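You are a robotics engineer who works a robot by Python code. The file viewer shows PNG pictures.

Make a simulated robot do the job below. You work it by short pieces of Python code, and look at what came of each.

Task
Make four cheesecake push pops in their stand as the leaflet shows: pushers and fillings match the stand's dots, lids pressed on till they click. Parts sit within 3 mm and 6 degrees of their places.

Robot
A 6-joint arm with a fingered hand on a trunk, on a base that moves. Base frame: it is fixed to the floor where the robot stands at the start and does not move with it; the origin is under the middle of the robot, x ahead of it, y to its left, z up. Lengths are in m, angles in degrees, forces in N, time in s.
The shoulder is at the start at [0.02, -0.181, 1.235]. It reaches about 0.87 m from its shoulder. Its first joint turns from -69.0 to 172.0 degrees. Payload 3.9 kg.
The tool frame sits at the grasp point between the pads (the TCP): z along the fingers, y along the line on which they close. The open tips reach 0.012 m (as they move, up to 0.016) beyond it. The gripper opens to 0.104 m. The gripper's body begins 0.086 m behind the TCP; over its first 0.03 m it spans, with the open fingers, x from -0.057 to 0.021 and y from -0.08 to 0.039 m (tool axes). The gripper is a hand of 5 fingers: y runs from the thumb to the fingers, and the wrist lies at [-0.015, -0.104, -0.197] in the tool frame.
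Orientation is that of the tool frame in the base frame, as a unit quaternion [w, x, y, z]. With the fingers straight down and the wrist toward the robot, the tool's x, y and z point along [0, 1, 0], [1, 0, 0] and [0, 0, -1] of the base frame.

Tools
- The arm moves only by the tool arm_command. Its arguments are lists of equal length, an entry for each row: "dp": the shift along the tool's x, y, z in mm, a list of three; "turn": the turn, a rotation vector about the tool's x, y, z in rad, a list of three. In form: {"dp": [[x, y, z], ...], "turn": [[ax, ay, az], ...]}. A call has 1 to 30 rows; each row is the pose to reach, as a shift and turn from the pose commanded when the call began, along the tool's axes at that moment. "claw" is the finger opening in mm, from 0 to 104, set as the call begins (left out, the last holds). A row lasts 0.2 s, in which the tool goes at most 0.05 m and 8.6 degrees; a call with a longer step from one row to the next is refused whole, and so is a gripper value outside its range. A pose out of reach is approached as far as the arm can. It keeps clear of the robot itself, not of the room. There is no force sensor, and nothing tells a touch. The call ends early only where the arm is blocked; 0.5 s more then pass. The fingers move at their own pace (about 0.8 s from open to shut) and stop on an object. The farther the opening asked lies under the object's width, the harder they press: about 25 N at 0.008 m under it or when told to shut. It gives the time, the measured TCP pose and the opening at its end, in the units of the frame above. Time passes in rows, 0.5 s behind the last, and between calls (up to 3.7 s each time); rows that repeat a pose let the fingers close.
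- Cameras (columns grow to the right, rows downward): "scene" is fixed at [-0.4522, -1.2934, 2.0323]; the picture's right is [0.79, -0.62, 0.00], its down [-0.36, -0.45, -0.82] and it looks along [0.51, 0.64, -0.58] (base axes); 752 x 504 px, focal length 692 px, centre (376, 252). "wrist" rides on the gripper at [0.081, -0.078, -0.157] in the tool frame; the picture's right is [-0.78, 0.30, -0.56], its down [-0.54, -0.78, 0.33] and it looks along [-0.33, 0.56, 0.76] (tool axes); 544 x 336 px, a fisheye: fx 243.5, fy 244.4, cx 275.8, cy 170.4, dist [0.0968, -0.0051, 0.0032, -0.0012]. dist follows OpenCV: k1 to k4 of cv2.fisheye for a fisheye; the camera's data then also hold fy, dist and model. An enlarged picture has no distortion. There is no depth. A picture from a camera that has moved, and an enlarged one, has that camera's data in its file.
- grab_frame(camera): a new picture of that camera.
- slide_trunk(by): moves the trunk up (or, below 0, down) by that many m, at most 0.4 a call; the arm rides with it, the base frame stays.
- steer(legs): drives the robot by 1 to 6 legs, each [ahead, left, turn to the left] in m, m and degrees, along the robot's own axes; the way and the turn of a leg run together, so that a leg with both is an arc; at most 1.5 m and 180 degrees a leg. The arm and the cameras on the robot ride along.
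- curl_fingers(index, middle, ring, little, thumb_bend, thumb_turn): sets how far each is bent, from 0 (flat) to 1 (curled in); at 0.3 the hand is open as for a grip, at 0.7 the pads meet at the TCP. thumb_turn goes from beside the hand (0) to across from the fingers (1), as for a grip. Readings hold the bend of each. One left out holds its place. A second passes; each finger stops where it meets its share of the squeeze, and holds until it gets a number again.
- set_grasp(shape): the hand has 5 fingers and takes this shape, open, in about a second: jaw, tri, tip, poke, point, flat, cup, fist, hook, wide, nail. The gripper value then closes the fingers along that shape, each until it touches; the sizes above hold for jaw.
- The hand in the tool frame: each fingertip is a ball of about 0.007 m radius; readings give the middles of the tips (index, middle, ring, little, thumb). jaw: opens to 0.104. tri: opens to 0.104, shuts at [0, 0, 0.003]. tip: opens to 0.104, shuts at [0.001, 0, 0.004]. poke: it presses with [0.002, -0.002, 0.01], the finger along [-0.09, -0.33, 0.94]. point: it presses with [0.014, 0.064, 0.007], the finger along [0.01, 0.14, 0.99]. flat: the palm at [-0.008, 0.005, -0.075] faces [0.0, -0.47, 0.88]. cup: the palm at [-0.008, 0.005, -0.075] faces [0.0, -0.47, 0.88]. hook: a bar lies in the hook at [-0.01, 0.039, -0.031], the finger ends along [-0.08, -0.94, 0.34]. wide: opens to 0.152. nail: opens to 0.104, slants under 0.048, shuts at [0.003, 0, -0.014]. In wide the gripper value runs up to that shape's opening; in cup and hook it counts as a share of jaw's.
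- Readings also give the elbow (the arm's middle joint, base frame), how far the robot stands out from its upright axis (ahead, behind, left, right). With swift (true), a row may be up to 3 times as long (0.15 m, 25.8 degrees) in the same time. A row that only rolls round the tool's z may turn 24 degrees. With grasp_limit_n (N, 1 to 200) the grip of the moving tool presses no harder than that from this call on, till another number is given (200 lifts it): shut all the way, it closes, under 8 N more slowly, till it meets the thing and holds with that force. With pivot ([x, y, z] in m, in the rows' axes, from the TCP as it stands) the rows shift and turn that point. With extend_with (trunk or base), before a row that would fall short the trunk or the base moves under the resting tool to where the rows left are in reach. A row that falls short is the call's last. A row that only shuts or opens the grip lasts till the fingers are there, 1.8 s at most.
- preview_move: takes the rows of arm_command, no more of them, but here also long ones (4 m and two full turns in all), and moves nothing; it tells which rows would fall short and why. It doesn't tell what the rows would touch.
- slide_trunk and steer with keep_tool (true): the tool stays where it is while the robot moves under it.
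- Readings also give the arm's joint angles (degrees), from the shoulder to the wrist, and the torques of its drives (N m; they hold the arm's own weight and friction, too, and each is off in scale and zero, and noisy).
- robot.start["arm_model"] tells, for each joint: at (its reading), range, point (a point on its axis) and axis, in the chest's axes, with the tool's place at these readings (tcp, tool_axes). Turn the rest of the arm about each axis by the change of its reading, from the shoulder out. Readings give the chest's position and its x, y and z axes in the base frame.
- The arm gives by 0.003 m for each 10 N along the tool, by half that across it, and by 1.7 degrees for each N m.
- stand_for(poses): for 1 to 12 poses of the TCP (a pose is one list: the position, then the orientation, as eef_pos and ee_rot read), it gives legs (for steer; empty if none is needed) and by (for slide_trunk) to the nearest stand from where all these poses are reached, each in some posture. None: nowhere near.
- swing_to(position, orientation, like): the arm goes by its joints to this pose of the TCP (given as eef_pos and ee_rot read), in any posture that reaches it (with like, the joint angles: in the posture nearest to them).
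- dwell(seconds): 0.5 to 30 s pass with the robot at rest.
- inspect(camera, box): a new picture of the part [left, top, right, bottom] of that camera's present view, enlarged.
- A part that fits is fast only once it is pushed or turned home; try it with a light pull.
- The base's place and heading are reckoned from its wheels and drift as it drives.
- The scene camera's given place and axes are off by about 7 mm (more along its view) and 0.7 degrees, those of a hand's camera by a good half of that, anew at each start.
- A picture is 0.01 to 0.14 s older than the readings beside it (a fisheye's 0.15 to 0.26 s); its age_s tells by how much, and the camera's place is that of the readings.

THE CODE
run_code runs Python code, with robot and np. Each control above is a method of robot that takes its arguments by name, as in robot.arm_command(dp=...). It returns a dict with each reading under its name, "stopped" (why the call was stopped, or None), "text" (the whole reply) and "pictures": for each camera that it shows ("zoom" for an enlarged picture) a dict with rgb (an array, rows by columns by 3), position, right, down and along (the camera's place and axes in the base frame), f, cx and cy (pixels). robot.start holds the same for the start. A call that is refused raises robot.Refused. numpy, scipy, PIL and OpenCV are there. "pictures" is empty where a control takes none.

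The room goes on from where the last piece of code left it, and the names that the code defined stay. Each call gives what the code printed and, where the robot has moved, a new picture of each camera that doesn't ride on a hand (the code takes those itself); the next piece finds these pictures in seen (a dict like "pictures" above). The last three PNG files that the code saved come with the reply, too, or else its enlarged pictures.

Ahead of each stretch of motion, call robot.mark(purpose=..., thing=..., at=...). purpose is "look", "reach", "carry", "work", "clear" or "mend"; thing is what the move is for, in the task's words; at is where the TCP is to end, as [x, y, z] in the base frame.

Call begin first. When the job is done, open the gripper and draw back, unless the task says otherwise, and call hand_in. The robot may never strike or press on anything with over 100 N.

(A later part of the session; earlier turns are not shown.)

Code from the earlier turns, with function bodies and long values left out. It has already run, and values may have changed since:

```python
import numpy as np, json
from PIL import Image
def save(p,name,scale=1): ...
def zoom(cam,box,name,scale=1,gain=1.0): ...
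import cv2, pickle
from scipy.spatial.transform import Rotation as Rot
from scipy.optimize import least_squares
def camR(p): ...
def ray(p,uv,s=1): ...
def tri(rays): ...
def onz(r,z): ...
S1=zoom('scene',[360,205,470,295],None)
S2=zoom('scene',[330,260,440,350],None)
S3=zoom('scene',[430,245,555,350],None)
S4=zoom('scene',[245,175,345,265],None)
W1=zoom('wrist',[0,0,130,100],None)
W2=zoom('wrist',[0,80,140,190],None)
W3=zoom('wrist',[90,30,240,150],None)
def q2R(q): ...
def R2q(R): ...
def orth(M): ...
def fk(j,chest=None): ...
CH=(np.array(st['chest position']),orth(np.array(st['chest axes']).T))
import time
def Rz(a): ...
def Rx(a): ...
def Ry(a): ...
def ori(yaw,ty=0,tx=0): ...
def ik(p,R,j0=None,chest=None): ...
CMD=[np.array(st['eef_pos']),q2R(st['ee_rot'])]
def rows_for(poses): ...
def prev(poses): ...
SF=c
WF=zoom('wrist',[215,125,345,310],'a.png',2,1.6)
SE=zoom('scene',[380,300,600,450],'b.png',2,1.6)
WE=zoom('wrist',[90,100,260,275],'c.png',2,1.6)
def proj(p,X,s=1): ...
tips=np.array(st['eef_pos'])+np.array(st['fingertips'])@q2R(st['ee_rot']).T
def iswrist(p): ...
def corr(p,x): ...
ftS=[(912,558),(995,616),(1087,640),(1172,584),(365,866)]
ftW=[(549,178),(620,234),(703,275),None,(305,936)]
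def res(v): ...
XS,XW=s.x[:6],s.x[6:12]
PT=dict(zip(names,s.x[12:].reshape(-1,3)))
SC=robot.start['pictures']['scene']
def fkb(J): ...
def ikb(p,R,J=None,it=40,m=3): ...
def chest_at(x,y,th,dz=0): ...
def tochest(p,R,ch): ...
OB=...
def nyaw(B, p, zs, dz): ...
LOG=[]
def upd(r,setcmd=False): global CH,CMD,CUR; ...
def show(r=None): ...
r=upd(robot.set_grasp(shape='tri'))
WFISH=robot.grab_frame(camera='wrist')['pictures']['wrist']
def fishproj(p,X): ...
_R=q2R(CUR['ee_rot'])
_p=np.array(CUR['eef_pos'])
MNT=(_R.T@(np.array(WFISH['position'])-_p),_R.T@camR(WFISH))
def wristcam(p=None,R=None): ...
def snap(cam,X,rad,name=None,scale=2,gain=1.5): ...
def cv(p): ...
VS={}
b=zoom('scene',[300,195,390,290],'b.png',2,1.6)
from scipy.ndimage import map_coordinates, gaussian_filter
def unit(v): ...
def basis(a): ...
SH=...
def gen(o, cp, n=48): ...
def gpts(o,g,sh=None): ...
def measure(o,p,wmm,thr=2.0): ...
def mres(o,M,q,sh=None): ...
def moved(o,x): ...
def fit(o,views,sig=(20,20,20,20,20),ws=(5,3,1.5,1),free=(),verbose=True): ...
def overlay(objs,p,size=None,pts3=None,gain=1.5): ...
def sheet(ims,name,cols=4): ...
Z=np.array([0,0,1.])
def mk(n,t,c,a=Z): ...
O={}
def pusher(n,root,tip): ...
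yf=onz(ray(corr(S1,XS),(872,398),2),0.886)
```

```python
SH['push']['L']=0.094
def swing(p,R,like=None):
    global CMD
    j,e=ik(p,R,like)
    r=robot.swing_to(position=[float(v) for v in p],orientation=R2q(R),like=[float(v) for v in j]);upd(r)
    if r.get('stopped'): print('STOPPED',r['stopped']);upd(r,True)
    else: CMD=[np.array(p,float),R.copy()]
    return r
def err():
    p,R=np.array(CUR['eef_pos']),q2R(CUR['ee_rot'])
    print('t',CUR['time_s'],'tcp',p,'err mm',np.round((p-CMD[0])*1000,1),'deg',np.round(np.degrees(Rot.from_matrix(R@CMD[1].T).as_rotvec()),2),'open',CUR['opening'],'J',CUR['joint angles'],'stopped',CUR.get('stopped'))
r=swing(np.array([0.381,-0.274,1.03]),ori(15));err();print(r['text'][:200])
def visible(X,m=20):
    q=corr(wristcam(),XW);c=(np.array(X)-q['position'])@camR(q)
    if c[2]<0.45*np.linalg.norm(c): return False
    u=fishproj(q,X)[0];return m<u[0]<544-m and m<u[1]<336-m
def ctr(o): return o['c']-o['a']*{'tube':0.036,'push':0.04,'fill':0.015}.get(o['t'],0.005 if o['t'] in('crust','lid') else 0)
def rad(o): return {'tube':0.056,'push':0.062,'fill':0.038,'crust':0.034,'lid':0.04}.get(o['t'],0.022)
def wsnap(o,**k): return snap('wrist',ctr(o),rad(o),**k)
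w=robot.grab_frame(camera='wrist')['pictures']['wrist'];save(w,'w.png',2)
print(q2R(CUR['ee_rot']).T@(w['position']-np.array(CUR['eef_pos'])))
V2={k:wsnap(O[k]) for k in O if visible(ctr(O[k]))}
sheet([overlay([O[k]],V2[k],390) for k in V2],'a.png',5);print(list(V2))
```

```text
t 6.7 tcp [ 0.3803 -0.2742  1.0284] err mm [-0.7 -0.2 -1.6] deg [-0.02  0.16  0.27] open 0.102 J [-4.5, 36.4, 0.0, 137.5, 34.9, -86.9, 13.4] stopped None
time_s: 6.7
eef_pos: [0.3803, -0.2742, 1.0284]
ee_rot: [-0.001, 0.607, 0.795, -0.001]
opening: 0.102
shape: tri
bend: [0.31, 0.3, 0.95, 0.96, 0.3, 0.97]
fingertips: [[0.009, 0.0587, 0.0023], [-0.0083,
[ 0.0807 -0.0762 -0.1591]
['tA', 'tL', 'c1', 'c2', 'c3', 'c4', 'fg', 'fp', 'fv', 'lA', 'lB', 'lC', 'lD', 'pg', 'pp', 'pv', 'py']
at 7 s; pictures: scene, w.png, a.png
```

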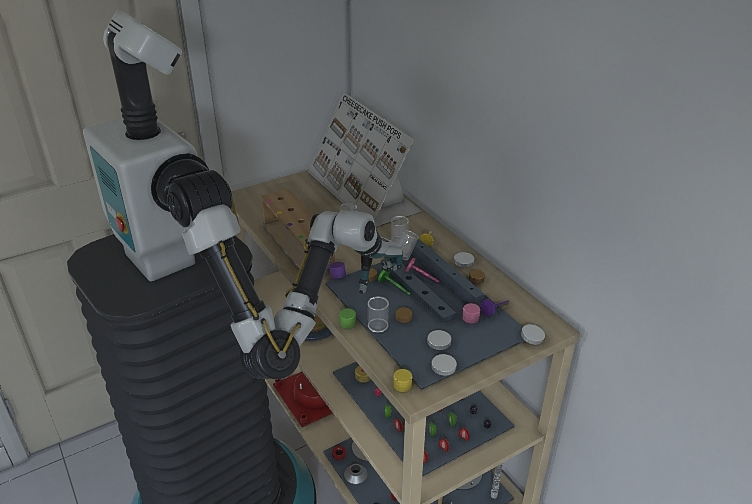

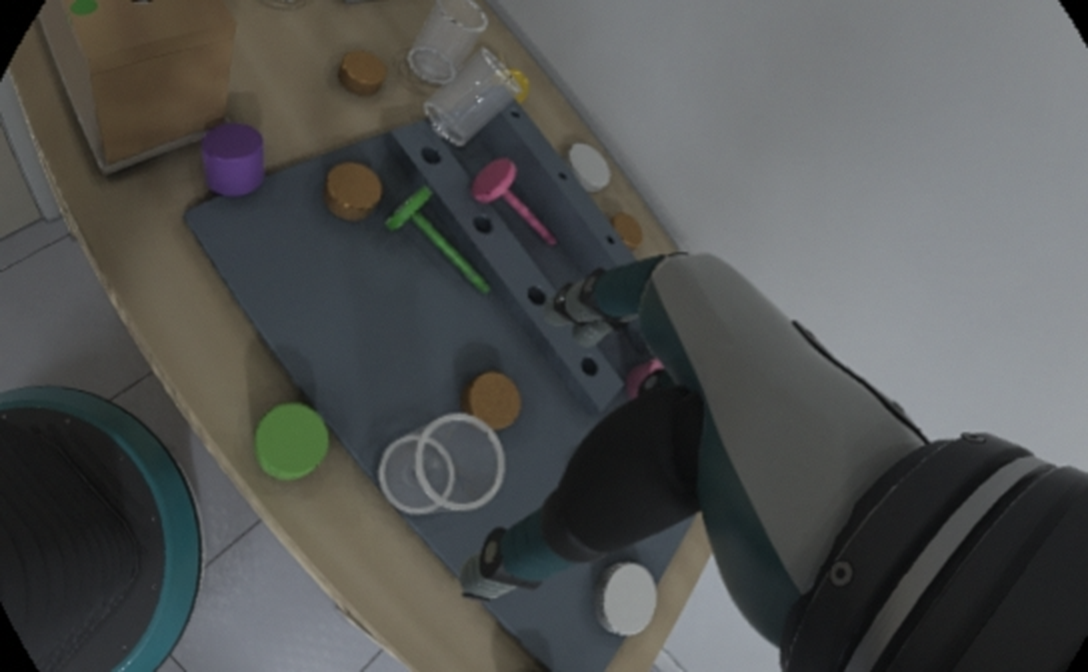

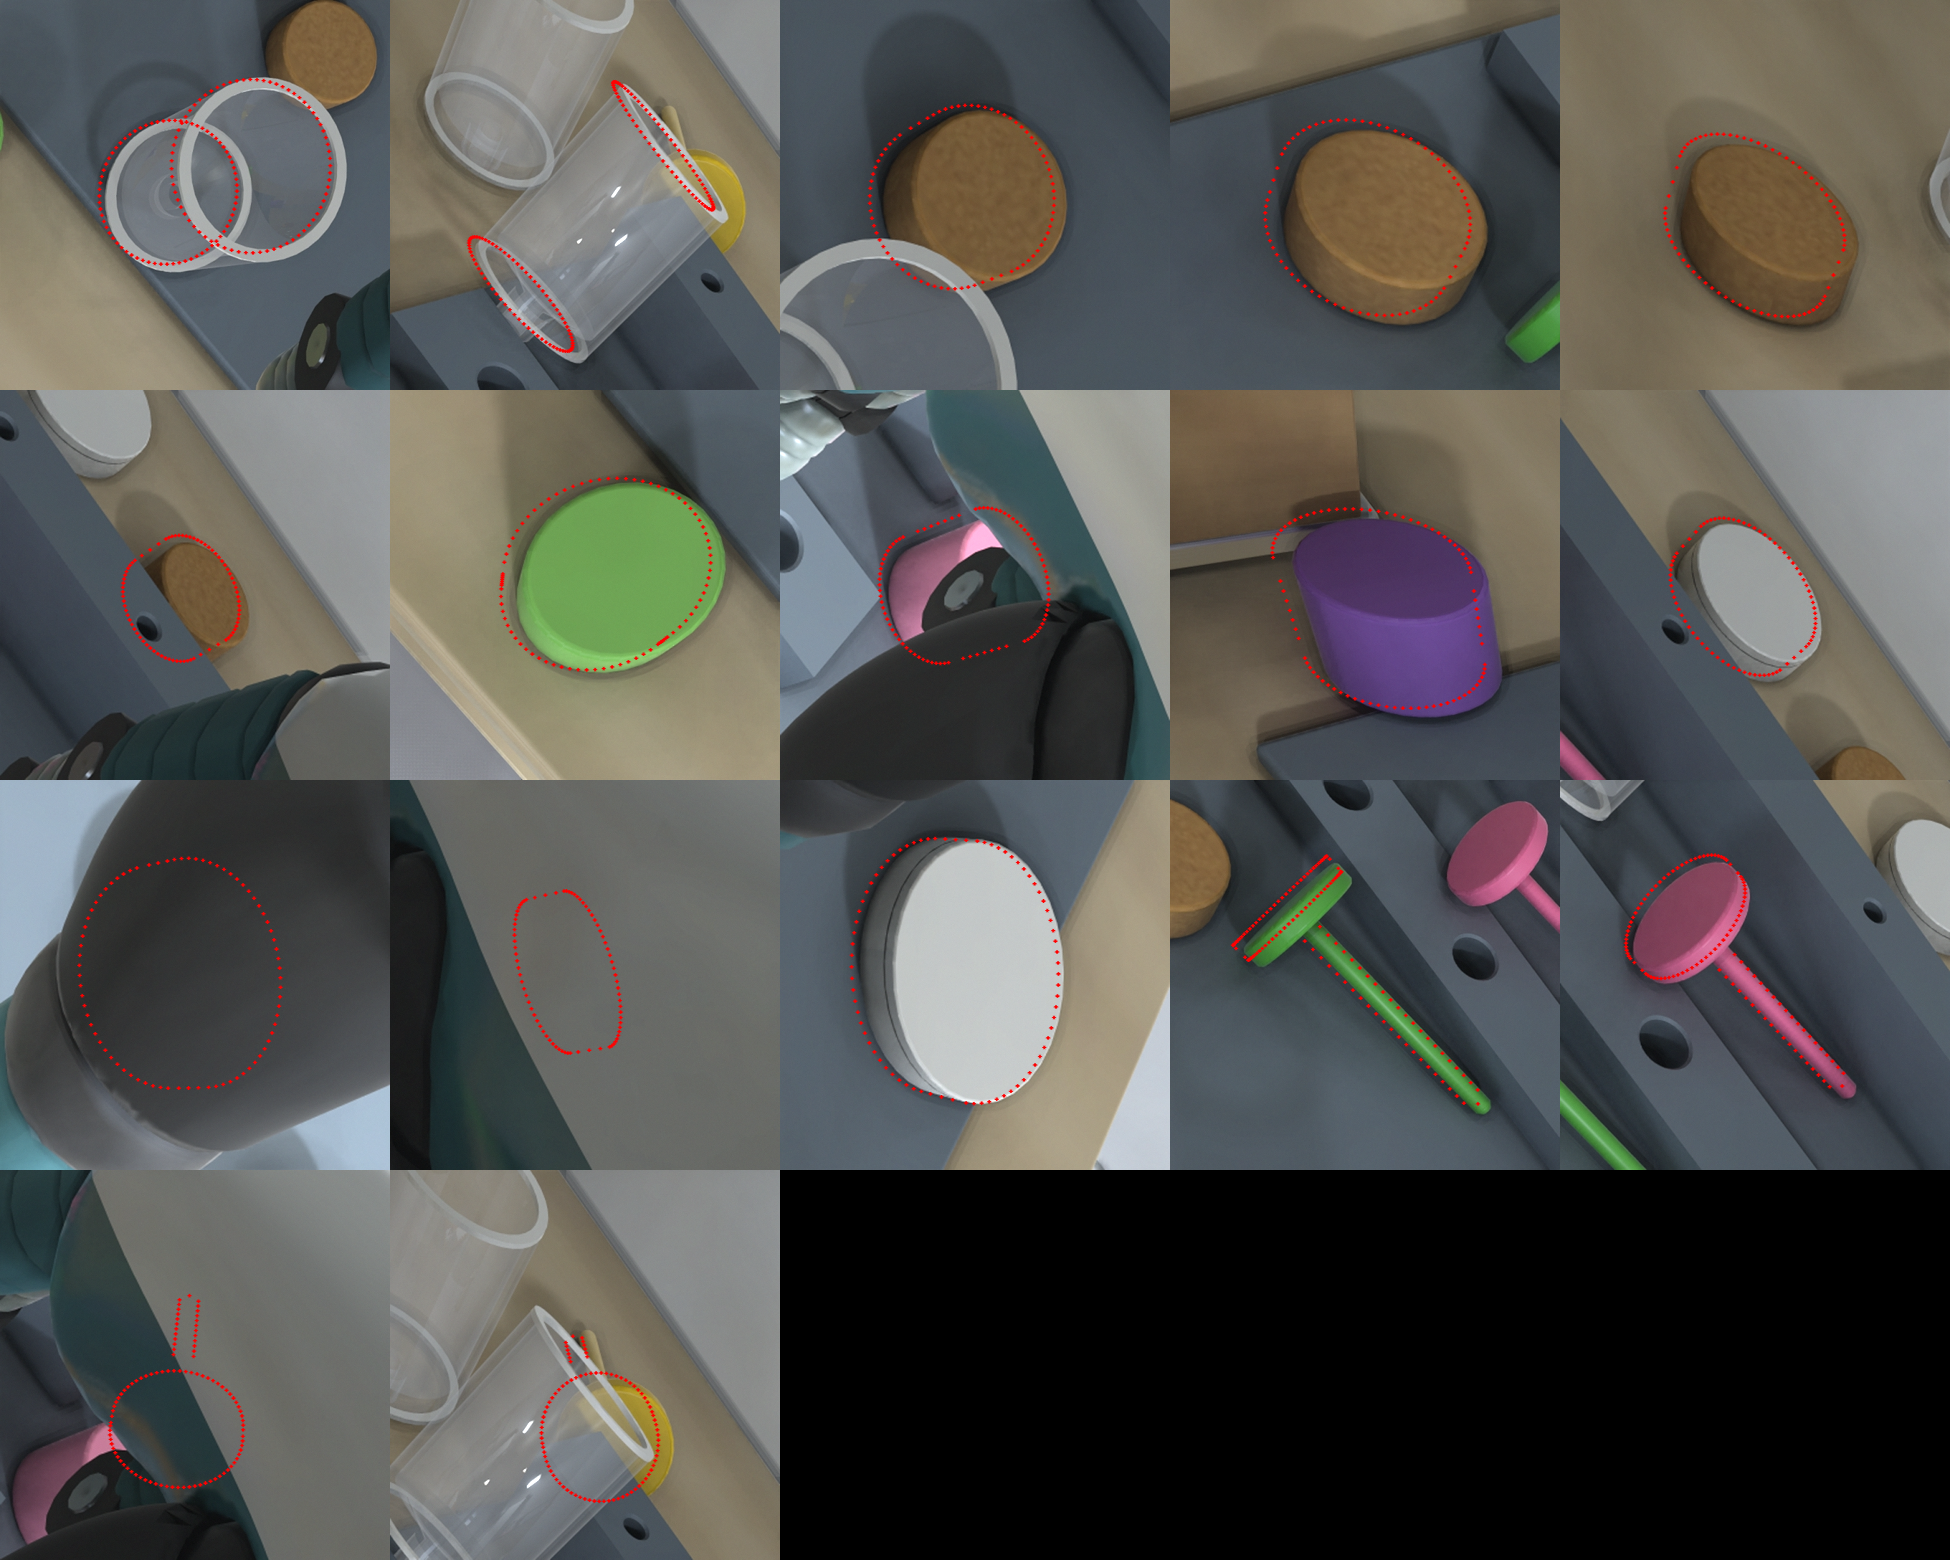

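```python
from scipy.sparse import lil_matrix
EPC={}
def cv(p):
    if p['cam']=='scene': return corr(p,XS)
    return corr(corr(p,XW),EPC.get(p['ep'],np.zeros(6)))
cols=['pink','yellow','purple','green']
for c_,uvh,uvd in zip(cols,[(590,263),(704,386),(823,516),(948,653)],[(468,296),(578,421),(694,553),(816,693)]):
    O['h'+c_]=mk('h'+c_,'hole',onz(ray(cv(S4),uvh,2),0.965));O['d'+c_]=mk('d'+c_,'dot',onz(ray(cv(S4),uvd,2),0.965))
    for k in('h'+c_,'d'+c_): VS[k]=[snap('scene',O[k]['c'],0.03)]
for i in range(1,5): O['b%d'%i]=mk('b%d'%i,'hole',PT['bigh%d'%i]);VS['b%d'%i]=[snap('scene',O['b%d'%i]['c'],0.03)]
for k in ('b1','b2','b3','b4','dgreen'):
    if k!='b3': VS[k].append(wsnap(O[k]))
for k in ['tA','tL','c1','c2','c3','fg','fv','lA','lD','pg','pp']: VS[k].append(V2[k])
for k,ws_ in dict(tA=[W2],tB=[W1],tL=[W1],tC=[W1],c1=[W2],c2=[W2],c3=[W2],c4=[W3],fg=[W2],fy=[WE],fp=[W3],lA=[W3],lB=[WE],lC=[WE],lD=[WE],pg=[W2],pp=[W3],pv=[W3],b1=[W2],b2=[W3],b3=[W3],b4=[W3]).items(): VS[k]+=ws_
FT=[]  # fingertip observations (view, index, uv at scale 2, world pos or tool pos)
def ba(keys,VS,ws=(5,3,1.5,1),epsig=(0.0006,0.0012),freeshape=(('tube','r'),('tube','h'),('crust','r'),('crust','h'),('fill','r'),('fill','h'),('lid','r'),('lid','h'),('push','r'),('push','h'),('push','rs'),('dot','r'),('hole','r')),level=(),samez=()):
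    global XS,XW
    eps=sorted({p['ep'] for k in keys for p in VS[k] if p and p['cam']=='wrist'})
    for w in ws:
        Ms=[(i,M) for i,k in enumerate(keys) for M in (measure(O[k],p,w) for p in VS[k] if p) if M]
        ne=len(eps);i0=12+6*ne;i1=i0+len(freeshape);c=max(w/5,0.15)
        x0=np.r_[XS*1e3,XW*1e3,np.concatenate([EPC.get(e,np.zeros(6)) for e in eps])*1e3,[SH[a][b]*1e3 for a,b in freeshape],np.zeros(5*len(keys))]
        def blocks(x,only=None):
            sh={k:dict(v) for k,v in SH.items()}
            for (a,b),v in zip(freeshape,x[i0:i1]): sh[a][b]=v*1e-3
            ob=[moved(O[k],x[i1+5*i:i1+5*i+5]) for i,k in enumerate(keys)];R=[]
            for i,M in Ms:
                p=M['p']
                if p['cam']=='scene': q=corr(p,x[:6]*1e-3)
                else: e=eps.index(p['ep']);q=corr(corr(p,x[6:12]*1e-3),x[12+6*e:18+6*e]*1e-3)
                r=mres(ob[i],M,q,sh[ob[i]['t']]);R.append(np.sign(r)*np.sqrt(np.log1p((r/c)**2))*c/0.5)
            pr=[x[:3]/[7,7,12],x[3:6]/12,x[6:9]/4,x[9:12]/7,x[12:i0]/np.tile(np.repeat(epsig,3)*1e3,ne),(x[i0:i1]-x0[i0:i1])/3,x[i1:]/30]
            pr.append(((proj(corr(SF,x[:6]*1e-3),tips,2)-ftS)/8).ravel())
            for i,uv in enumerate(ftW):
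                if uv: pr.append((proj(corr(WF,x[6:12]*1e-3),tips[i],2)[0]-uv)/10)
            for k in level: pr.append(ob[keys.index(k)]['a'][:2]/0.003)
            for g in samez: z=np.array([ob[keys.index(k)]['c'][2] for k in g]);pr.append((z-z.mean())/0.0002)
            return R,np.concatenate(pr)
        R,pr=blocks(x0);n=sum(map(len,R));Sp=lil_matrix((n+len(pr),len(x0)),dtype=int);a=0
        for (i,M),r in zip(Ms,R):
            p=M['p'];cs=list(range(6)) if p['cam']=='scene' else list(range(6,12))+list(range(12+6*eps.index(p['ep']),18+6*eps.index(p['ep'])))
            cs+=[i0+j for j,(t_,_) in enumerate(freeshape) if t_==O[keys[i]]['t']]+list(range(i1+5*i,i1+5*i+5))
            for cc in cs: Sp[a:a+len(r),cc]=1
            a+=len(r)
        Spd=Sp[:n].toarray().astype(bool)
        # group object columns for cheap differences
        groups=[[j] for j in range(i1)]+[[i1+5*i+j for i in range(len(keys))] for j in range(5)]
        def f(x): R,pr=blocks(x);return np.r_[np.concatenate(R),pr]
        def jac(x):
            f0=f(x);J=np.zeros((len(f0),len(x)))
            for g in groups:
                d=np.zeros(len(x));d[g]=1e-3;df=(f(x+d)-f0)/1e-3
                if len(g)==1: J[:,g[0]]=df
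                else:
                    for j in g: J[:n,j]=df[:n]*Spd[:,j]
            keep=Ms[:];del Ms[:]
            for j in range(i1,len(x)):
                d=np.zeros(len(x));d[j]=1e-3;J[n:,j]=(blocks(x+d)[1]-f0[n:])/1e-3
            Ms.extend(keep);return J
        s=least_squares(f,x0,jac=jac,max_nfev=8);x=s.x
        XS,XW=x[:6]*1e-3,x[6:12]*1e-3
        for j,e in enumerate(eps): EPC[e]=x[12+6*j:18+6*j]*1e-3
        for (a,b),v in zip(freeshape,x[i0:i1]): SH[a][b]=v*1e-3
        for i,k in enumerate(keys): O[k]=moved(O[k],x[i1+5*i:i1+5*i+5])
    sd=np.sqrt(np.diag(np.linalg.inv(s.jac.T@s.jac)))
    print('XS',XS*1e3,'\nXW',XW*1e3,'\nsd',np.round(sd[:12],2));print({e:np.round(EPC[e]*1e3,2) for e in eps});print({a+b:round(SH[a][b]*1e3,2) for a,b in freeshape})
    for i,k in enumerate(keys): print(k,O[k]['c'],np.round(O[k]['a'],3),['%d/%d %.2f'%((abs(r)<0.5).sum(),M['tot'],np.median(abs(r))) for j,M in Ms if j==i for r in [mres(O[k],M,cv(M['p']))]])
LEVEL=['tA','tB','tC','c1','c2','c3','c4','fg','fy','fp','lA','lB','lD','b1','b2','b3','b4']+['h'+c for c in cols]+['d'+c for c in cols]
SAMEZ=[['tB','tC'],['c1','c2'],['c3','c4'],['fg','fy'],['lB','lD'],['b1','b2','b3','b4'],['h'+c for c in cols]+['d'+c for c in cols]]
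t=time.time();ba(list(O),VS,level=LEVEL,samez=SAMEZ);print(time.time()-t)
```

```text
XS [-5.559  -1.571   6.3664 -0.0003 14.7634  4.9104] 
XW [ 1.8897 -1.8327 -2.0847 -6.6093  5.7479 -2.3427] 
sd [2.28 1.52 2.2  0.99 1.69 1.88 0.62 0.71 0.87 1.98 1.16 1.82]
{0: array([-0.64, -0.46,  0.39,  0.02, -0.06, -0.35]), 2: array([ 0.36,  0.49, -0.53,  0.91,  0.57,  0.24]), 3: array([ 0.15, -0.1 , -0.07, -1.07, -0.43,  0.11])}
{'tuber': np.float64(23.93), 'tubeh': np.float64(70.26), 'crustr': np.float64(21.05), 'crusth': np.float64(15.96), 'fillr': np.float64(21.08), 'fillh': np.float64(30.86), 'lidr': np.float64(28.87), 'lidh': np.float64(12.55), 'pushr': np.float64(20.62), 'pushh': np.float64(7.58), 'pushrs': np.float64(3.48), 'dotr': np.float64(7.9), 'holer': np.float64(8.71)}
tA [ 0.3809 -0.2769  0.9522] [-0.001 -0.     1.   ] ['96/96 0.06', '95/96 0.05', '94/96 0.03', '93/96 0.06']
tB [ 0.6735 -0.0191  0.9447] [-0.003 -0.001  1.   ] ['86/96 0.08', '93/96 0.06', '62/96 0.32']
tL [ 0.6504 -0.0912  0.9461] [ 0.462 -0.063  0.885] ['90/96 0.10', '95/96 0.07', '85/96 0.10', '67/96 0.36']
tC [0.6015 0.1341 0.9447] [-0.001 -0.001  1.   ] ['78/96 0.08', '86/96 0.16', '90/96 0.15']
c1 [ 0.4596 -0.285   0.8862] [-0. -0.  1.] ['54/54 0.05', '54/54 0.04', '49/54 0.03', '48/54 0.20']
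c2 [ 0.498  -0.0975  0.8863] [-0.001 -0.     1.   ] ['54/54 0.07', '53/54 0.03', '54/54 0.04', '48/54 0.17']
c3 [0.5982 0.002  0.8791] [-0.  0.  1.] ['54/54 0.09', '54/54 0.15', '52/54 0.06', '35/54 0.33']
c4 [ 0.7287 -0.2828  0.8791] [-0.  0.  1.] ['46/54 0.12', '42/54 0.21', '31/54 0.36']
fg [ 0.34   -0.205   0.8928] [-0.001 -0.     1.   ] ['62/62 0.06', '62/62 0.07', '62/62 0.03', '59/62 0.13']
fy [ 0.3076 -0.4558  0.8927] [-0.001 -0.001  1.   ] ['62/62 0.04', '61/62 0.05', '55/62 0.14']
fp [ 0.5915 -0.3948  0.9013] [-0.    -0.001  1.   ] ['62/62 0.06', '62/62 0.05', '62/62 0.07']
fv [ 0.439  -0.0267  0.8978] [0.019 0.234 0.972] ['62/62 0.06', '62/62 0.07', '62/62 0.06']
lA [ 0.7615 -0.2012  0.8746] [-0.  0.  1.] ['54/54 0.06', '52/54 0.05', '43/54 0.07', '47/54 0.12']
lB [ 0.4679 -0.408   0.8816] [-0. -0.  1.] ['54/54 0.02', '53/54 0.03', '50/54 0.06']
lC [ 0.6658 -0.5379  0.8788] [ 0.097 -0.142  0.985] ['54/54 0.02', '54/54 0.03', '51/54 0.05']
lD [ 0.4177 -0.4771  0.8815] [-0. -0.  1.] ['54/54 0.03', '53/54 0.03', '52/54 0.06', '49/54 0.05']
pg [ 0.5161 -0.1333  0.8917] [-0.175  0.963  0.203] ['93/96 0.06', '91/96 0.10', '92/96 0.03', '90/96 0.08']
pp [ 0.589  -0.1576  0.9077] [-0.438  0.819  0.372] ['91/96 0.09', '93/96 0.07', '88/90 0.05', '92/96 0.08']
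pv [ 0.6329 -0.4091  0.8918] [-0.957 -0.051  0.284] ['76/80 0.12', '73/82 0.17', '63/80 0.31']
py [ 0.7156 -0.0879  0.8928] [-0.764 -0.586  0.271] ['40/58 0.16', '64/74 0.06']
hpink [0.4521 0.269  0.9682] [0. 0. 1.] ['24/24 0.07']
dpink [0.4179 0.276  0.9682] [-0. -0.  1.] ['24/24 0.02']
hyellow [0.4408 0.1978 0.9682] [0. 0. 1.] ['24/24 0.05']
dyellow [0.4066 0.2048 0.9682] [-0. -0.  1.] ['24/24 0.02']
hpurple [0.4295 0.1267 0.9682] [0. 0. 1.] ['24/24 0.05']
dpurple [0.3953 0.1336 0.9682] [-0. -0.  1.] ['24/24 0.01']
hgreen [0.4204 0.0567 0.9682] [-0. -0.  1.] ['3/24 0.50']
dgreen [0.384  0.0624 0.9682] [-0.  0.  1.] ['24/24 0.04', '24/24 0.04']
b1 [ 0.5772 -0.1078  0.8844] [0. 0. 1.] ['8/24 0.49', '24/24 0.04', '24/24 0.09']
b2 [ 0.5676 -0.1821  0.8844] [0. 0. 1.] ['23/24 0.05', '21/24 0.04', '24/24 0.10']
b3 [ 0.5579 -0.2565  0.8844] [ 0. -0.  1.] ['24/24 0.06', '24/24 0.05']
b4 [ 0.5483 -0.3308  0.8844] [0. 0. 1.] ['24/24 0.03', '22/24 0.06', '23/24 0.09']
148.71709823608398
at 7 s; pictures: 109_zoom.png, 110_zoom.png, 111_zoom.png
```

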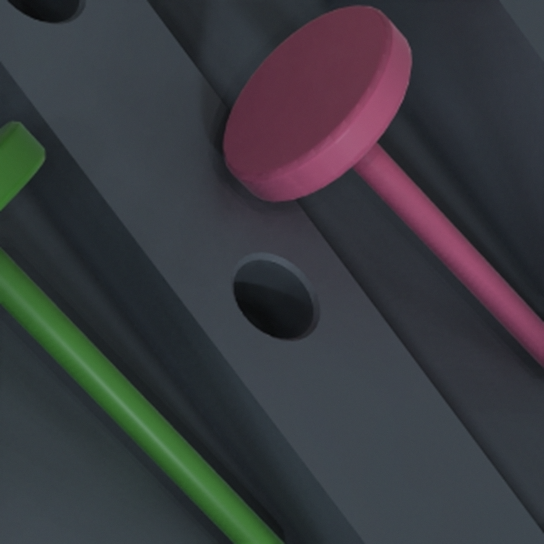

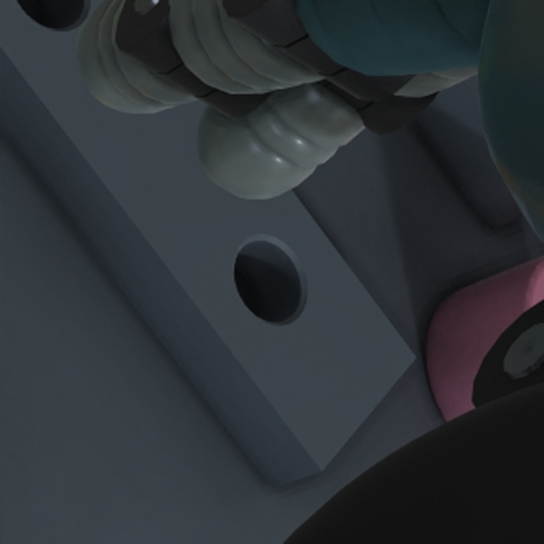

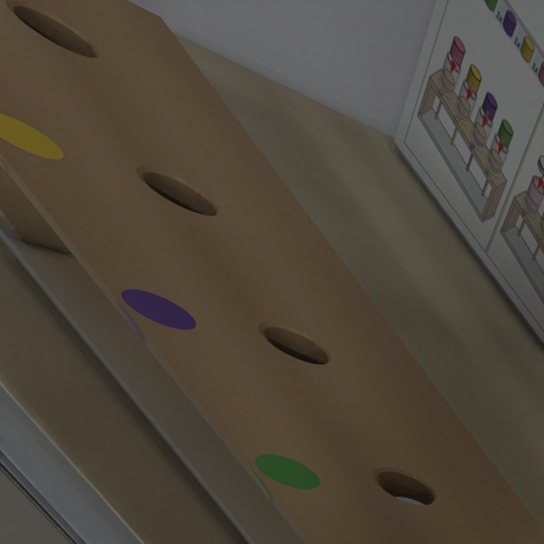

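```python
from scipy.spatial.transform import Slerp
MNT=(np.array([0.0805,-0.0772,-0.1575]),MNT[1])
def toolw(p):
    q=corr(p,EPC.get(p['ep'],np.zeros(6)));R=camR(q)@MNT[1].T;return np.array(q['position'])-R@MNT[0],R
def plan(wps,v=0.04,w=7.5,blend=0.04,acc=0.45):
    P=[CMD[0]]+[np.array(x[0],float) for x in wps];Rr=[CMD[1]]+[x[1] for x in wps];V=[x[2] if len(x)>2 else v for x in wps]
    n=len(wps);sl=Slerp(np.arange(n+1),Rot.from_matrix(Rr));P=np.array(P);L=np.maximum(np.linalg.norm(np.diff(P,axis=0),axis=1),1e-6)
    u=np.linspace(0,n,100*n+1);X=np.stack([np.interp(u,np.arange(n+1),P[:,k]) for k in range(3)],1);Q=sl(u)
    for i in range(1,n):
        b=min(blend,0.45*L[i-1],0.45*L[i]);ua,ub=i-b/L[i-1],i+b/L[i];m=(u>ua)&(u<ub)
        t=np.where(u[m]<i,0.5*(u[m]-ua)/(i-ua),0.5+0.5*(u[m]-i)/(ub-i))[:,None]
        A=P[i]+(P[i-1]-P[i])*b/L[i-1];B=P[i]+(P[i+1]-P[i])*b/L[i];X[m]=(1-t)**2*A+2*t*(1-t)*P[i]+t*t*B
    vs=np.array(V)[np.minimum(u[:-1].astype(int),n-1)];d=np.linalg.norm(np.diff(X,axis=0),axis=1)
    for i in range(len(vs)-2,-1,-1): vs[i]=min(vs[i],np.sqrt(vs[i+1]**2+2*0.015*d[i]))
    for i in range(1,len(vs)): vs[i]=min(vs[i],np.sqrt(vs[i-1]**2+2*0.015*d[i]))
    ds=np.maximum(np.maximum(d/vs,np.degrees((Q[1:]*Q[:-1].inv()).magnitude())/w),1e-7);s=np.cumsum(ds)-ds/2;S=ds.sum()
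    f=np.minimum(1,np.sqrt(2*acc*np.minimum(s,S-s))+0.1);T=np.r_[0,np.cumsum(ds/f)];N=max(1,int(np.ceil(T[-1]-0.05)))
    uu=np.interp(np.arange(1,N+1)*T[-1]/N,T,u)
    return [(np.array([np.interp(a,u,X[:,k]) for k in range(3)]),sl(min(a,n)).as_matrix()) for a in uu]
def run(poses,**kw):
    global CMD
    for i in range(0,len(poses),30):
        ch=poses[i:i+30];dp,tu=rows_for(ch);r=upd(robot.arm_command(dp=dp,turn=tu,**kw));kw.pop('claw',None)
        if r.get('stopped') or np.linalg.norm(np.array(r['eef_pos'])-ch[-1][0])>0.02:
            print('!!',r['text']);upd(r,True);return r
        CMD=[ch[-1][0].copy(),ch[-1][1].copy()]
    err();return r
def go(wps,v=0.04,w=7.5,blend=0.04,**kw): return run(plan(wps,v,w,blend),**kw)
def hold(n=1,**kw): return run([(CMD[0],CMD[1])]*n,**kw)
def tipsw(p):
    t,R=toolw(p);return t+np.array(CUR['fingertips'])@R.T
def drawtips(im,p,X=None,r=0.007):
    q=cv(p);s=im.shape[1]/p['rgb'].shape[1]
    for x in (tipsw(p) if X is None else X):
        u,v=basis(unit(x-q['position']));a=np.linspace(0,6.283,30)
        for uv in proj(q,x+r*(np.cos(a)[:,None]*u+np.sin(a)[:,None]*v),s):
            if abs(uv).max()<1e4: cv2.circle(im,(int(uv[0]*16-8),int(uv[1]*16-8)),16,(255,255,0),-1,cv2.LINE_AA,4)
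    return im
t_,R_=toolw(V2['tA']);print(t_,CUR['eef_pos'],CMD[0])
T=tipsw(V2['tA']);ims=[]
for x in (T[:2].mean(0),T[4]):
    p=snap('wrist',x,0.025);ims.append(drawtips(overlay([],p,700,gain=2),p))
    p=snap('scene',x,0.03);ims.append(drawtips(overlay([],p,700,gain=2),p,T))
sheet(ims,'a.png',2)
```

```text
[ 0.3815 -0.2737  1.0302] [0.3803, -0.2742, 1.0284] [ 0.381 -0.274  1.03 ]
at 7 s; pictures: a.png
```

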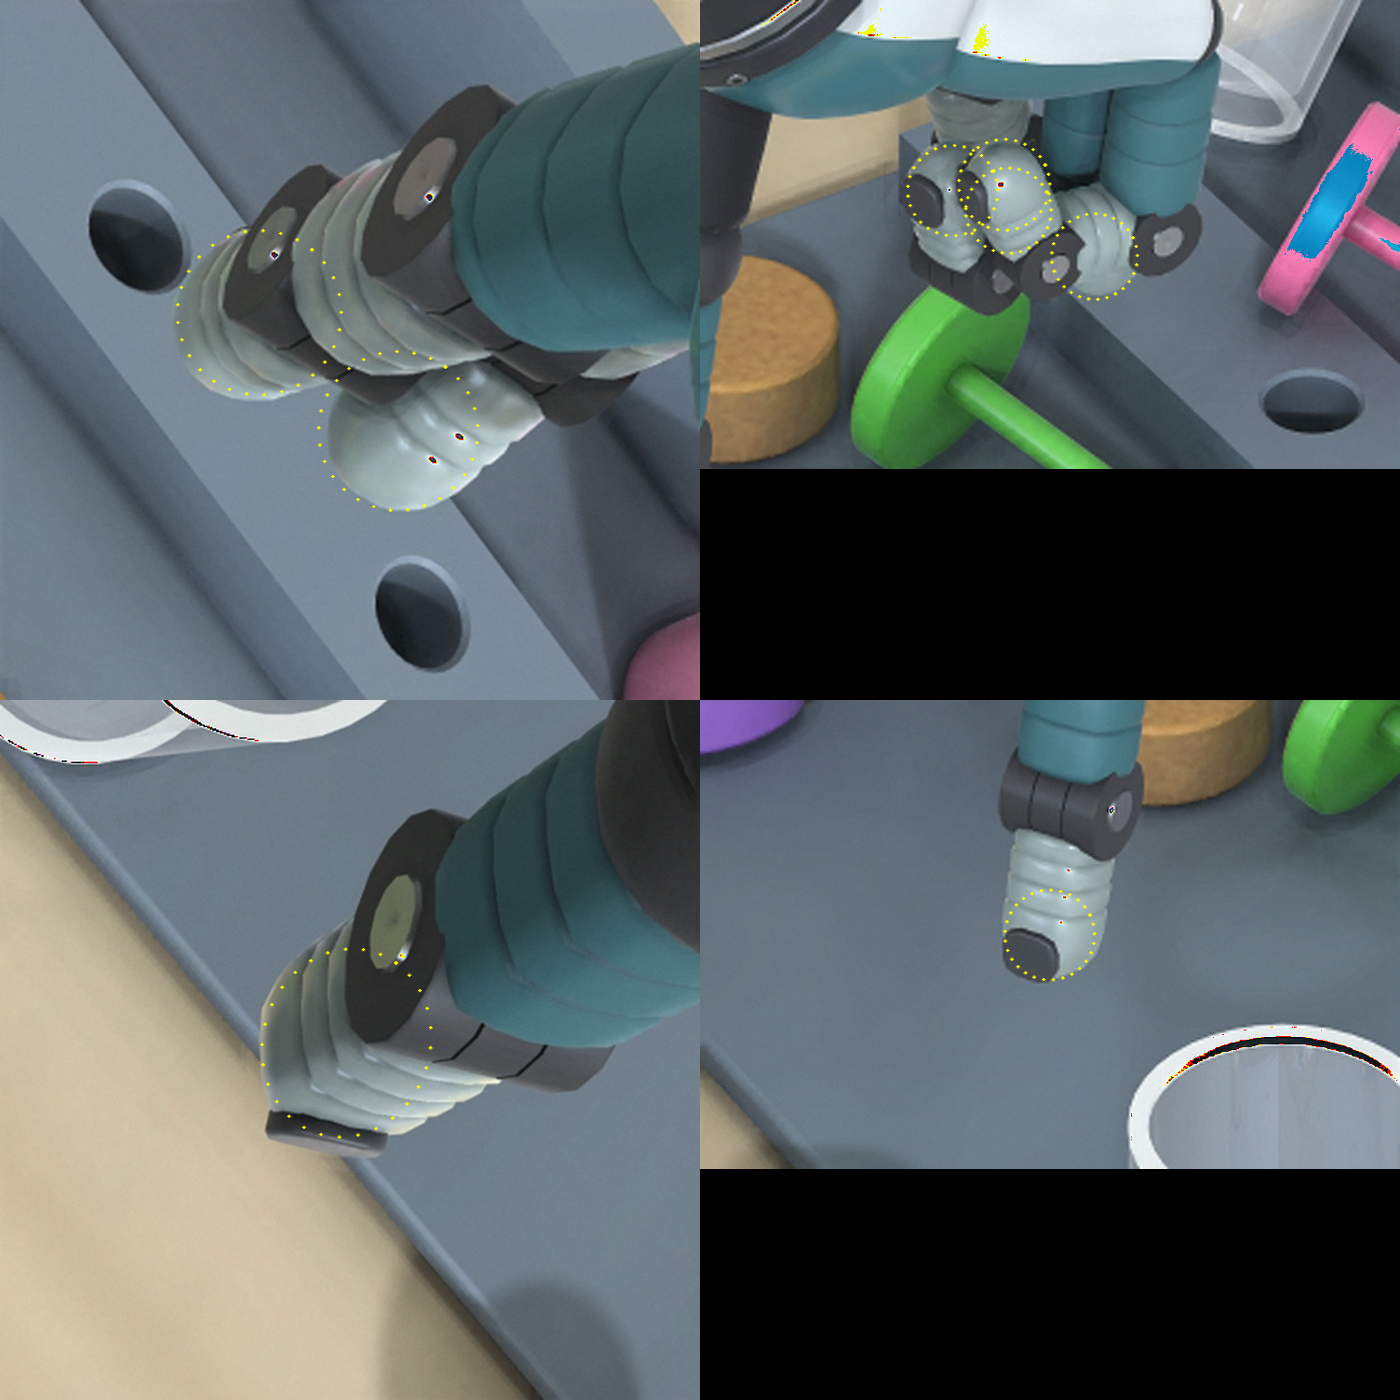

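```python
ODO=[np.eye(3),np.zeros(3)]
def handmask():
    m=np.zeros((672,1088),np.uint8)
    cv2.fillPoly(m,[np.array([(636,290),(668,248),(722,250),(925,436),(985,428),(1088,466),(1088,672),(778,672),(718,590),(698,518),(600,562),(560,545),(560,470),(590,420),(655,384),(680,380)])],1)
    q=corr(wristcam(),XW);T=np.array(CUR['eef_pos'])+np.array(CUR['fingertips'])@q2R(CUR['ee_rot']).T;U=(fishproj(q,T)*2).astype(int)
    for u,k,r in [(U[0],(665,285),46),(U[1],(690,335),40),(U[2],(720,370),40),(U[4],(610,490),62)]: cv2.line(m,tuple(map(int,u)),k,1,r)
    return m,q
def toodo(X): return (np.array(X,float)-ODO[1])@ODO[0]
_snap0=snap
def snap(cam,X,rad,name=None,scale=2,gain=1.5):
    if cam=='scene': return _snap0(cam,X,rad,name,scale,gain)
    p=_snap0(cam,toodo(X),rad,name,scale,gain)
    if p is None: return None
    def tf(d):
        d['position']=ODO[0]@np.array(d['position'])+ODO[1]
        for k in('right','down','along'): d[k]=ODO[0]@np.array(d[k])
    tf(p);m,q=handmask();tf(q);p['mask']=(m,q);p['odo']=(ODO[0].copy(),ODO[1].copy());p['tips']=np.array(CUR['fingertips']);return p
def occl(mq,X):
    m,q=mq;u=(fishproj(q,X)*2).astype(int);ins=(u[:,0]>=0)&(u[:,0]<1088)&(u[:,1]>=0)&(u[:,1]<672);o=np.zeros(len(u),bool);o[ins]=m[u[ins,1],u[ins,0]]>0;return o
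_measure0=measure
def measure(o,p,wmm,thr=2.0):
    M=_measure0(o,p,wmm,thr)
    if M is None or 'mask' not in p or o.get('nomask'): return M
    k=~occl(p['mask'],gpts(o,M['g']))
    if k.sum()<5: return None
    return dict(g=[g for g,b in zip(M['g'],k) if b],m=M['m'][k],n=M['n'][k],ppm=M['ppm'][k],p=p,tot=M['tot'])
_ov0=overlay
def overlay(objs,p,size=None,pts3=None,gain=1.5): return _ov0(objs,p,size,pts3,float(gain))
def tipsw(p):
    t,R=toolw(p);return t+p.get('tips',np.array(CUR['fingertips']))@R.T
def setloc(p):
    global LOC,ODO
    t,R=toolw(p);Ro,to=p.get('odo',(np.eye(3),np.zeros(3)))
    tn,Rn=toolw({**p,'ep':-1});yaw=Rot.from_matrix(R@Rn.T).as_rotvec()[2];Rn_=Rz(np.degrees(yaw))@Ro
    ODO=[Rn_,np.r_[(t-Rn_@(Ro.T@(tn-to)))[:2],0]]
    LOC=dict(t=t,R=R,cp=CMD[0].copy(),cR=CMD[1].copy(),Ro=Rn_)
def Wc(p,R,v=None):
    out=(LOC['cp']+LOC['Ro'].T@(np.array(p,float)-LOC['t']),LOC['cR']@LOC['R'].T@R)
    return out if v is None else out+(v,)
def toolnow(): return LOC['t']+LOC['Ro']@(CMD[0]-LOC['cp']),LOC['R']@LOC['cR'].T@CMD[1]
setloc(V2['tA']);print(ODO)
robot.mark(purpose='reach',thing='first tube',at=[0.381,-0.277,0.94])
g=np.array([0.3809,-0.2769,0.940])
go([Wc(g+[0,0,0.04],ori(15)),Wc(g,ori(15),0.02)],claw=72);show()
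p=wsnap(O['tA']);o=fit(O['tA'],[p]);t_,R_=toolw(p);print('tube in tool',R_.T@(o['c']-t_),R_.T@o['a'])
sheet([drawtips(overlay([o],p,700),p),overlay([o],snap('scene',g,0.09),900)],'a.png')
```

```text
[array([[ 1.    ,  0.0005,  0.    ],
       [-0.0005,  1.    ,  0.    ],
       [ 0.    ,  0.    ,  1.    ]]), array([0.    , 0.0001, 0.    ])]
t 8.3 tcp [ 0.3809 -0.2767  0.9414] err mm [0.5 0.5 1.6] deg [ 0.11  0.31 -0.08] open 0.0699 J [-10.4, 25.4, 0.0, 127.2, 26.2, -76.3, 1.6] stopped None
stopped None
time_s 8.3
eef_pos [0.3809, -0.2767, 0.9414]
ee_rot [-0.002, 0.611, 0.792, -0.001]
opening 0.0699
bend [0.43, 0.42, 0.95, 0.96, 0.44, 0.99]
fingertips [[0.0093, 0.0437, 0.004], [-0.0089, 0.0429, 0.0044], [-0.0249, -0.0069, -0.0552], [-0.0355, -0.0082, -0.0611], [-0.0003, -0.0444, 0.0033]]
joint angles [-10.4, 25.4, 0.0, 127.2, 26.2, -76.3, 1.6]
joint torques [6.01, 5.35, 1.97, 7.56, -0.52, 1.07, 0.06]
trunk travel left (down, up) [-0.445, 0.013]
robot x, y, heading [-0.0005, -0.0021, -0.0]
chest position [-0.0297, -0.0042, 1.3428]
tA [ 0.3782 -0.2775  0.9513] axis [-0.005 -0.002  1.   ] inl ['67/96 0.05'] {}
tube in tool [-0.0011 -0.0015 -0.0108] [ 0.0022 -0.0039 -1.    ]
at 8 s; pictures: scene, a.png
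```

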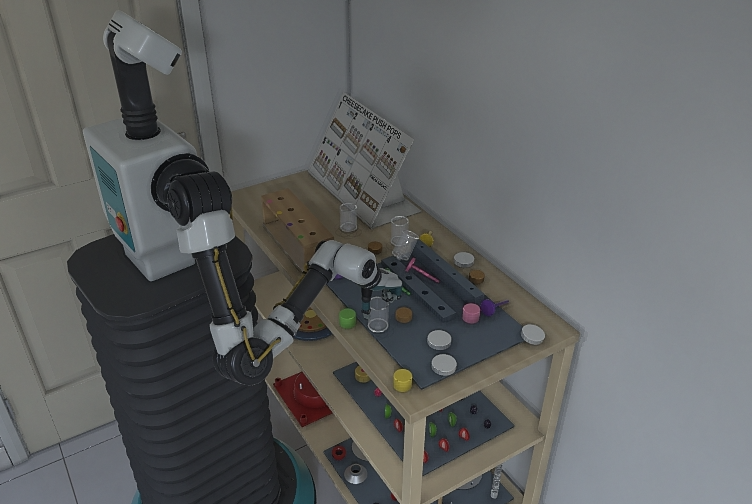

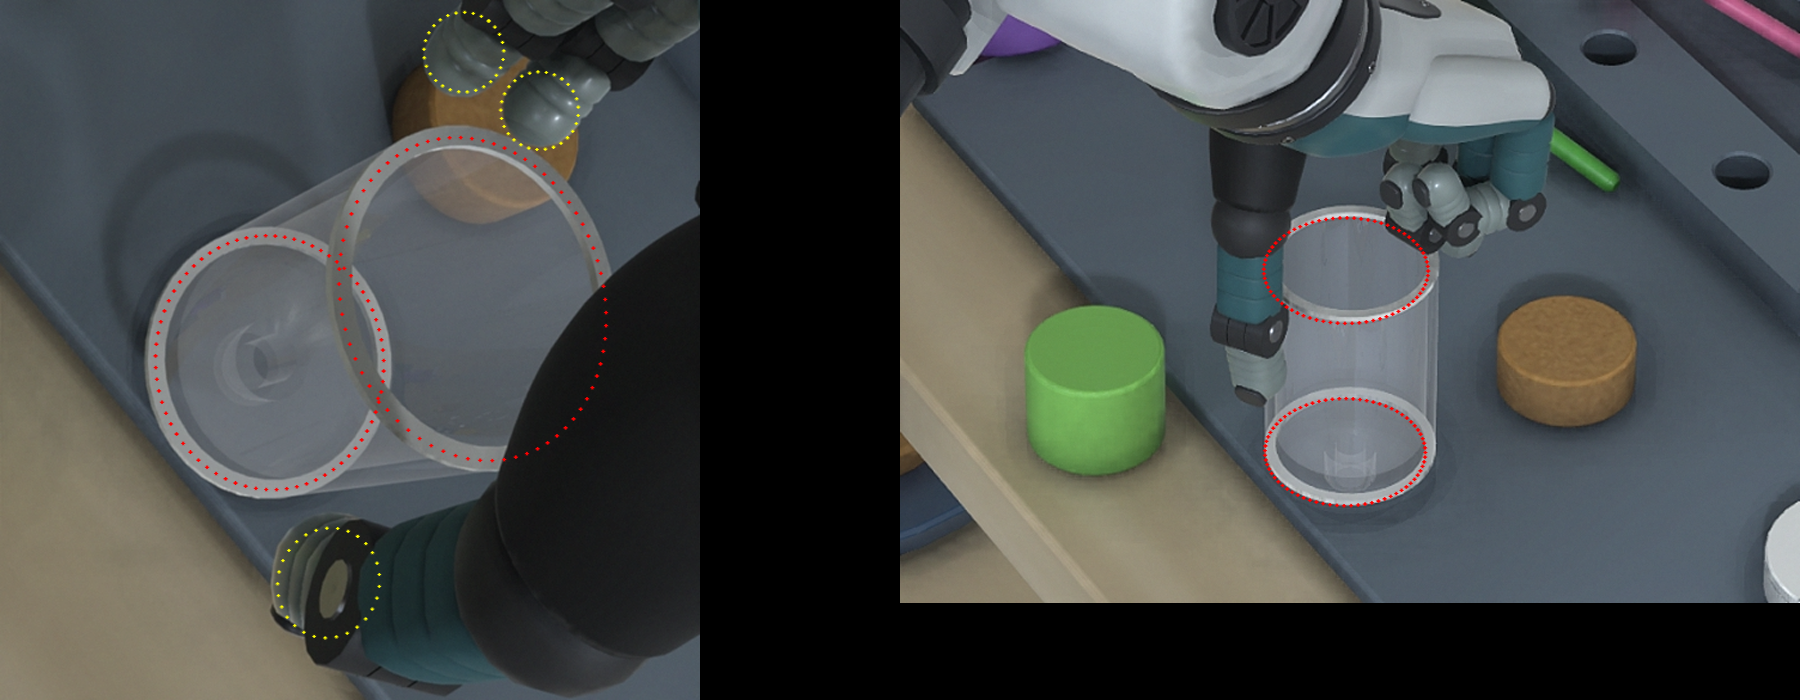

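```python
def rel(d,Rd=None): return (CMD[0]+CMD[1]@np.array(d,float),CMD[1] if Rd is None else CMD[1]@Rd)
def intool(o,p):
    t,R=toolw(p);return R.T@(o['c']-t),R.T@o['a']
q=rel([-0.001,-0.001,0])
run([q,q],claw=0,grasp_limit_n=6);print(CUR['fingertips'],CUR['bend'])
p=wsnap(O['tA']);o=fit(o,[p]);print('tube in tool',intool(o,p))
sheet([drawtips(overlay([o],p,700),p),overlay([O['tA']],snap('scene',g,0.09),900)],'a.png')
```

```text
t 9.1 tcp [ 0.3801 -0.278   0.9405] err mm [0.5 0.5 0.7] deg [ 0.11  0.31 -0.08] open 0.0512 J [-10.8, 26.1, 0.0, 127.3, 26.5, -75.8, 2.0] stopped None
[[0.0077, 0.0318, 0.0045], [-0.0094, 0.033, 0.0043], [-0.0249, -0.0069, -0.0552], [-0.0355, -0.0082, -0.0611], [0.0004, -0.0326, 0.0029]] [0.51, 0.5, 0.95, 0.96, 0.5, 1.0]
tA [ 0.3787 -0.2769  0.952 ] axis [-0.001 -0.001  1.   ] inl ['45/96 0.06'] {}
tube in tool (array([ 0.0007, -0.    , -0.012 ]), array([ 0.0018,  0.0002, -1.    ]))
at 10 s; pictures: scene, a.png
```

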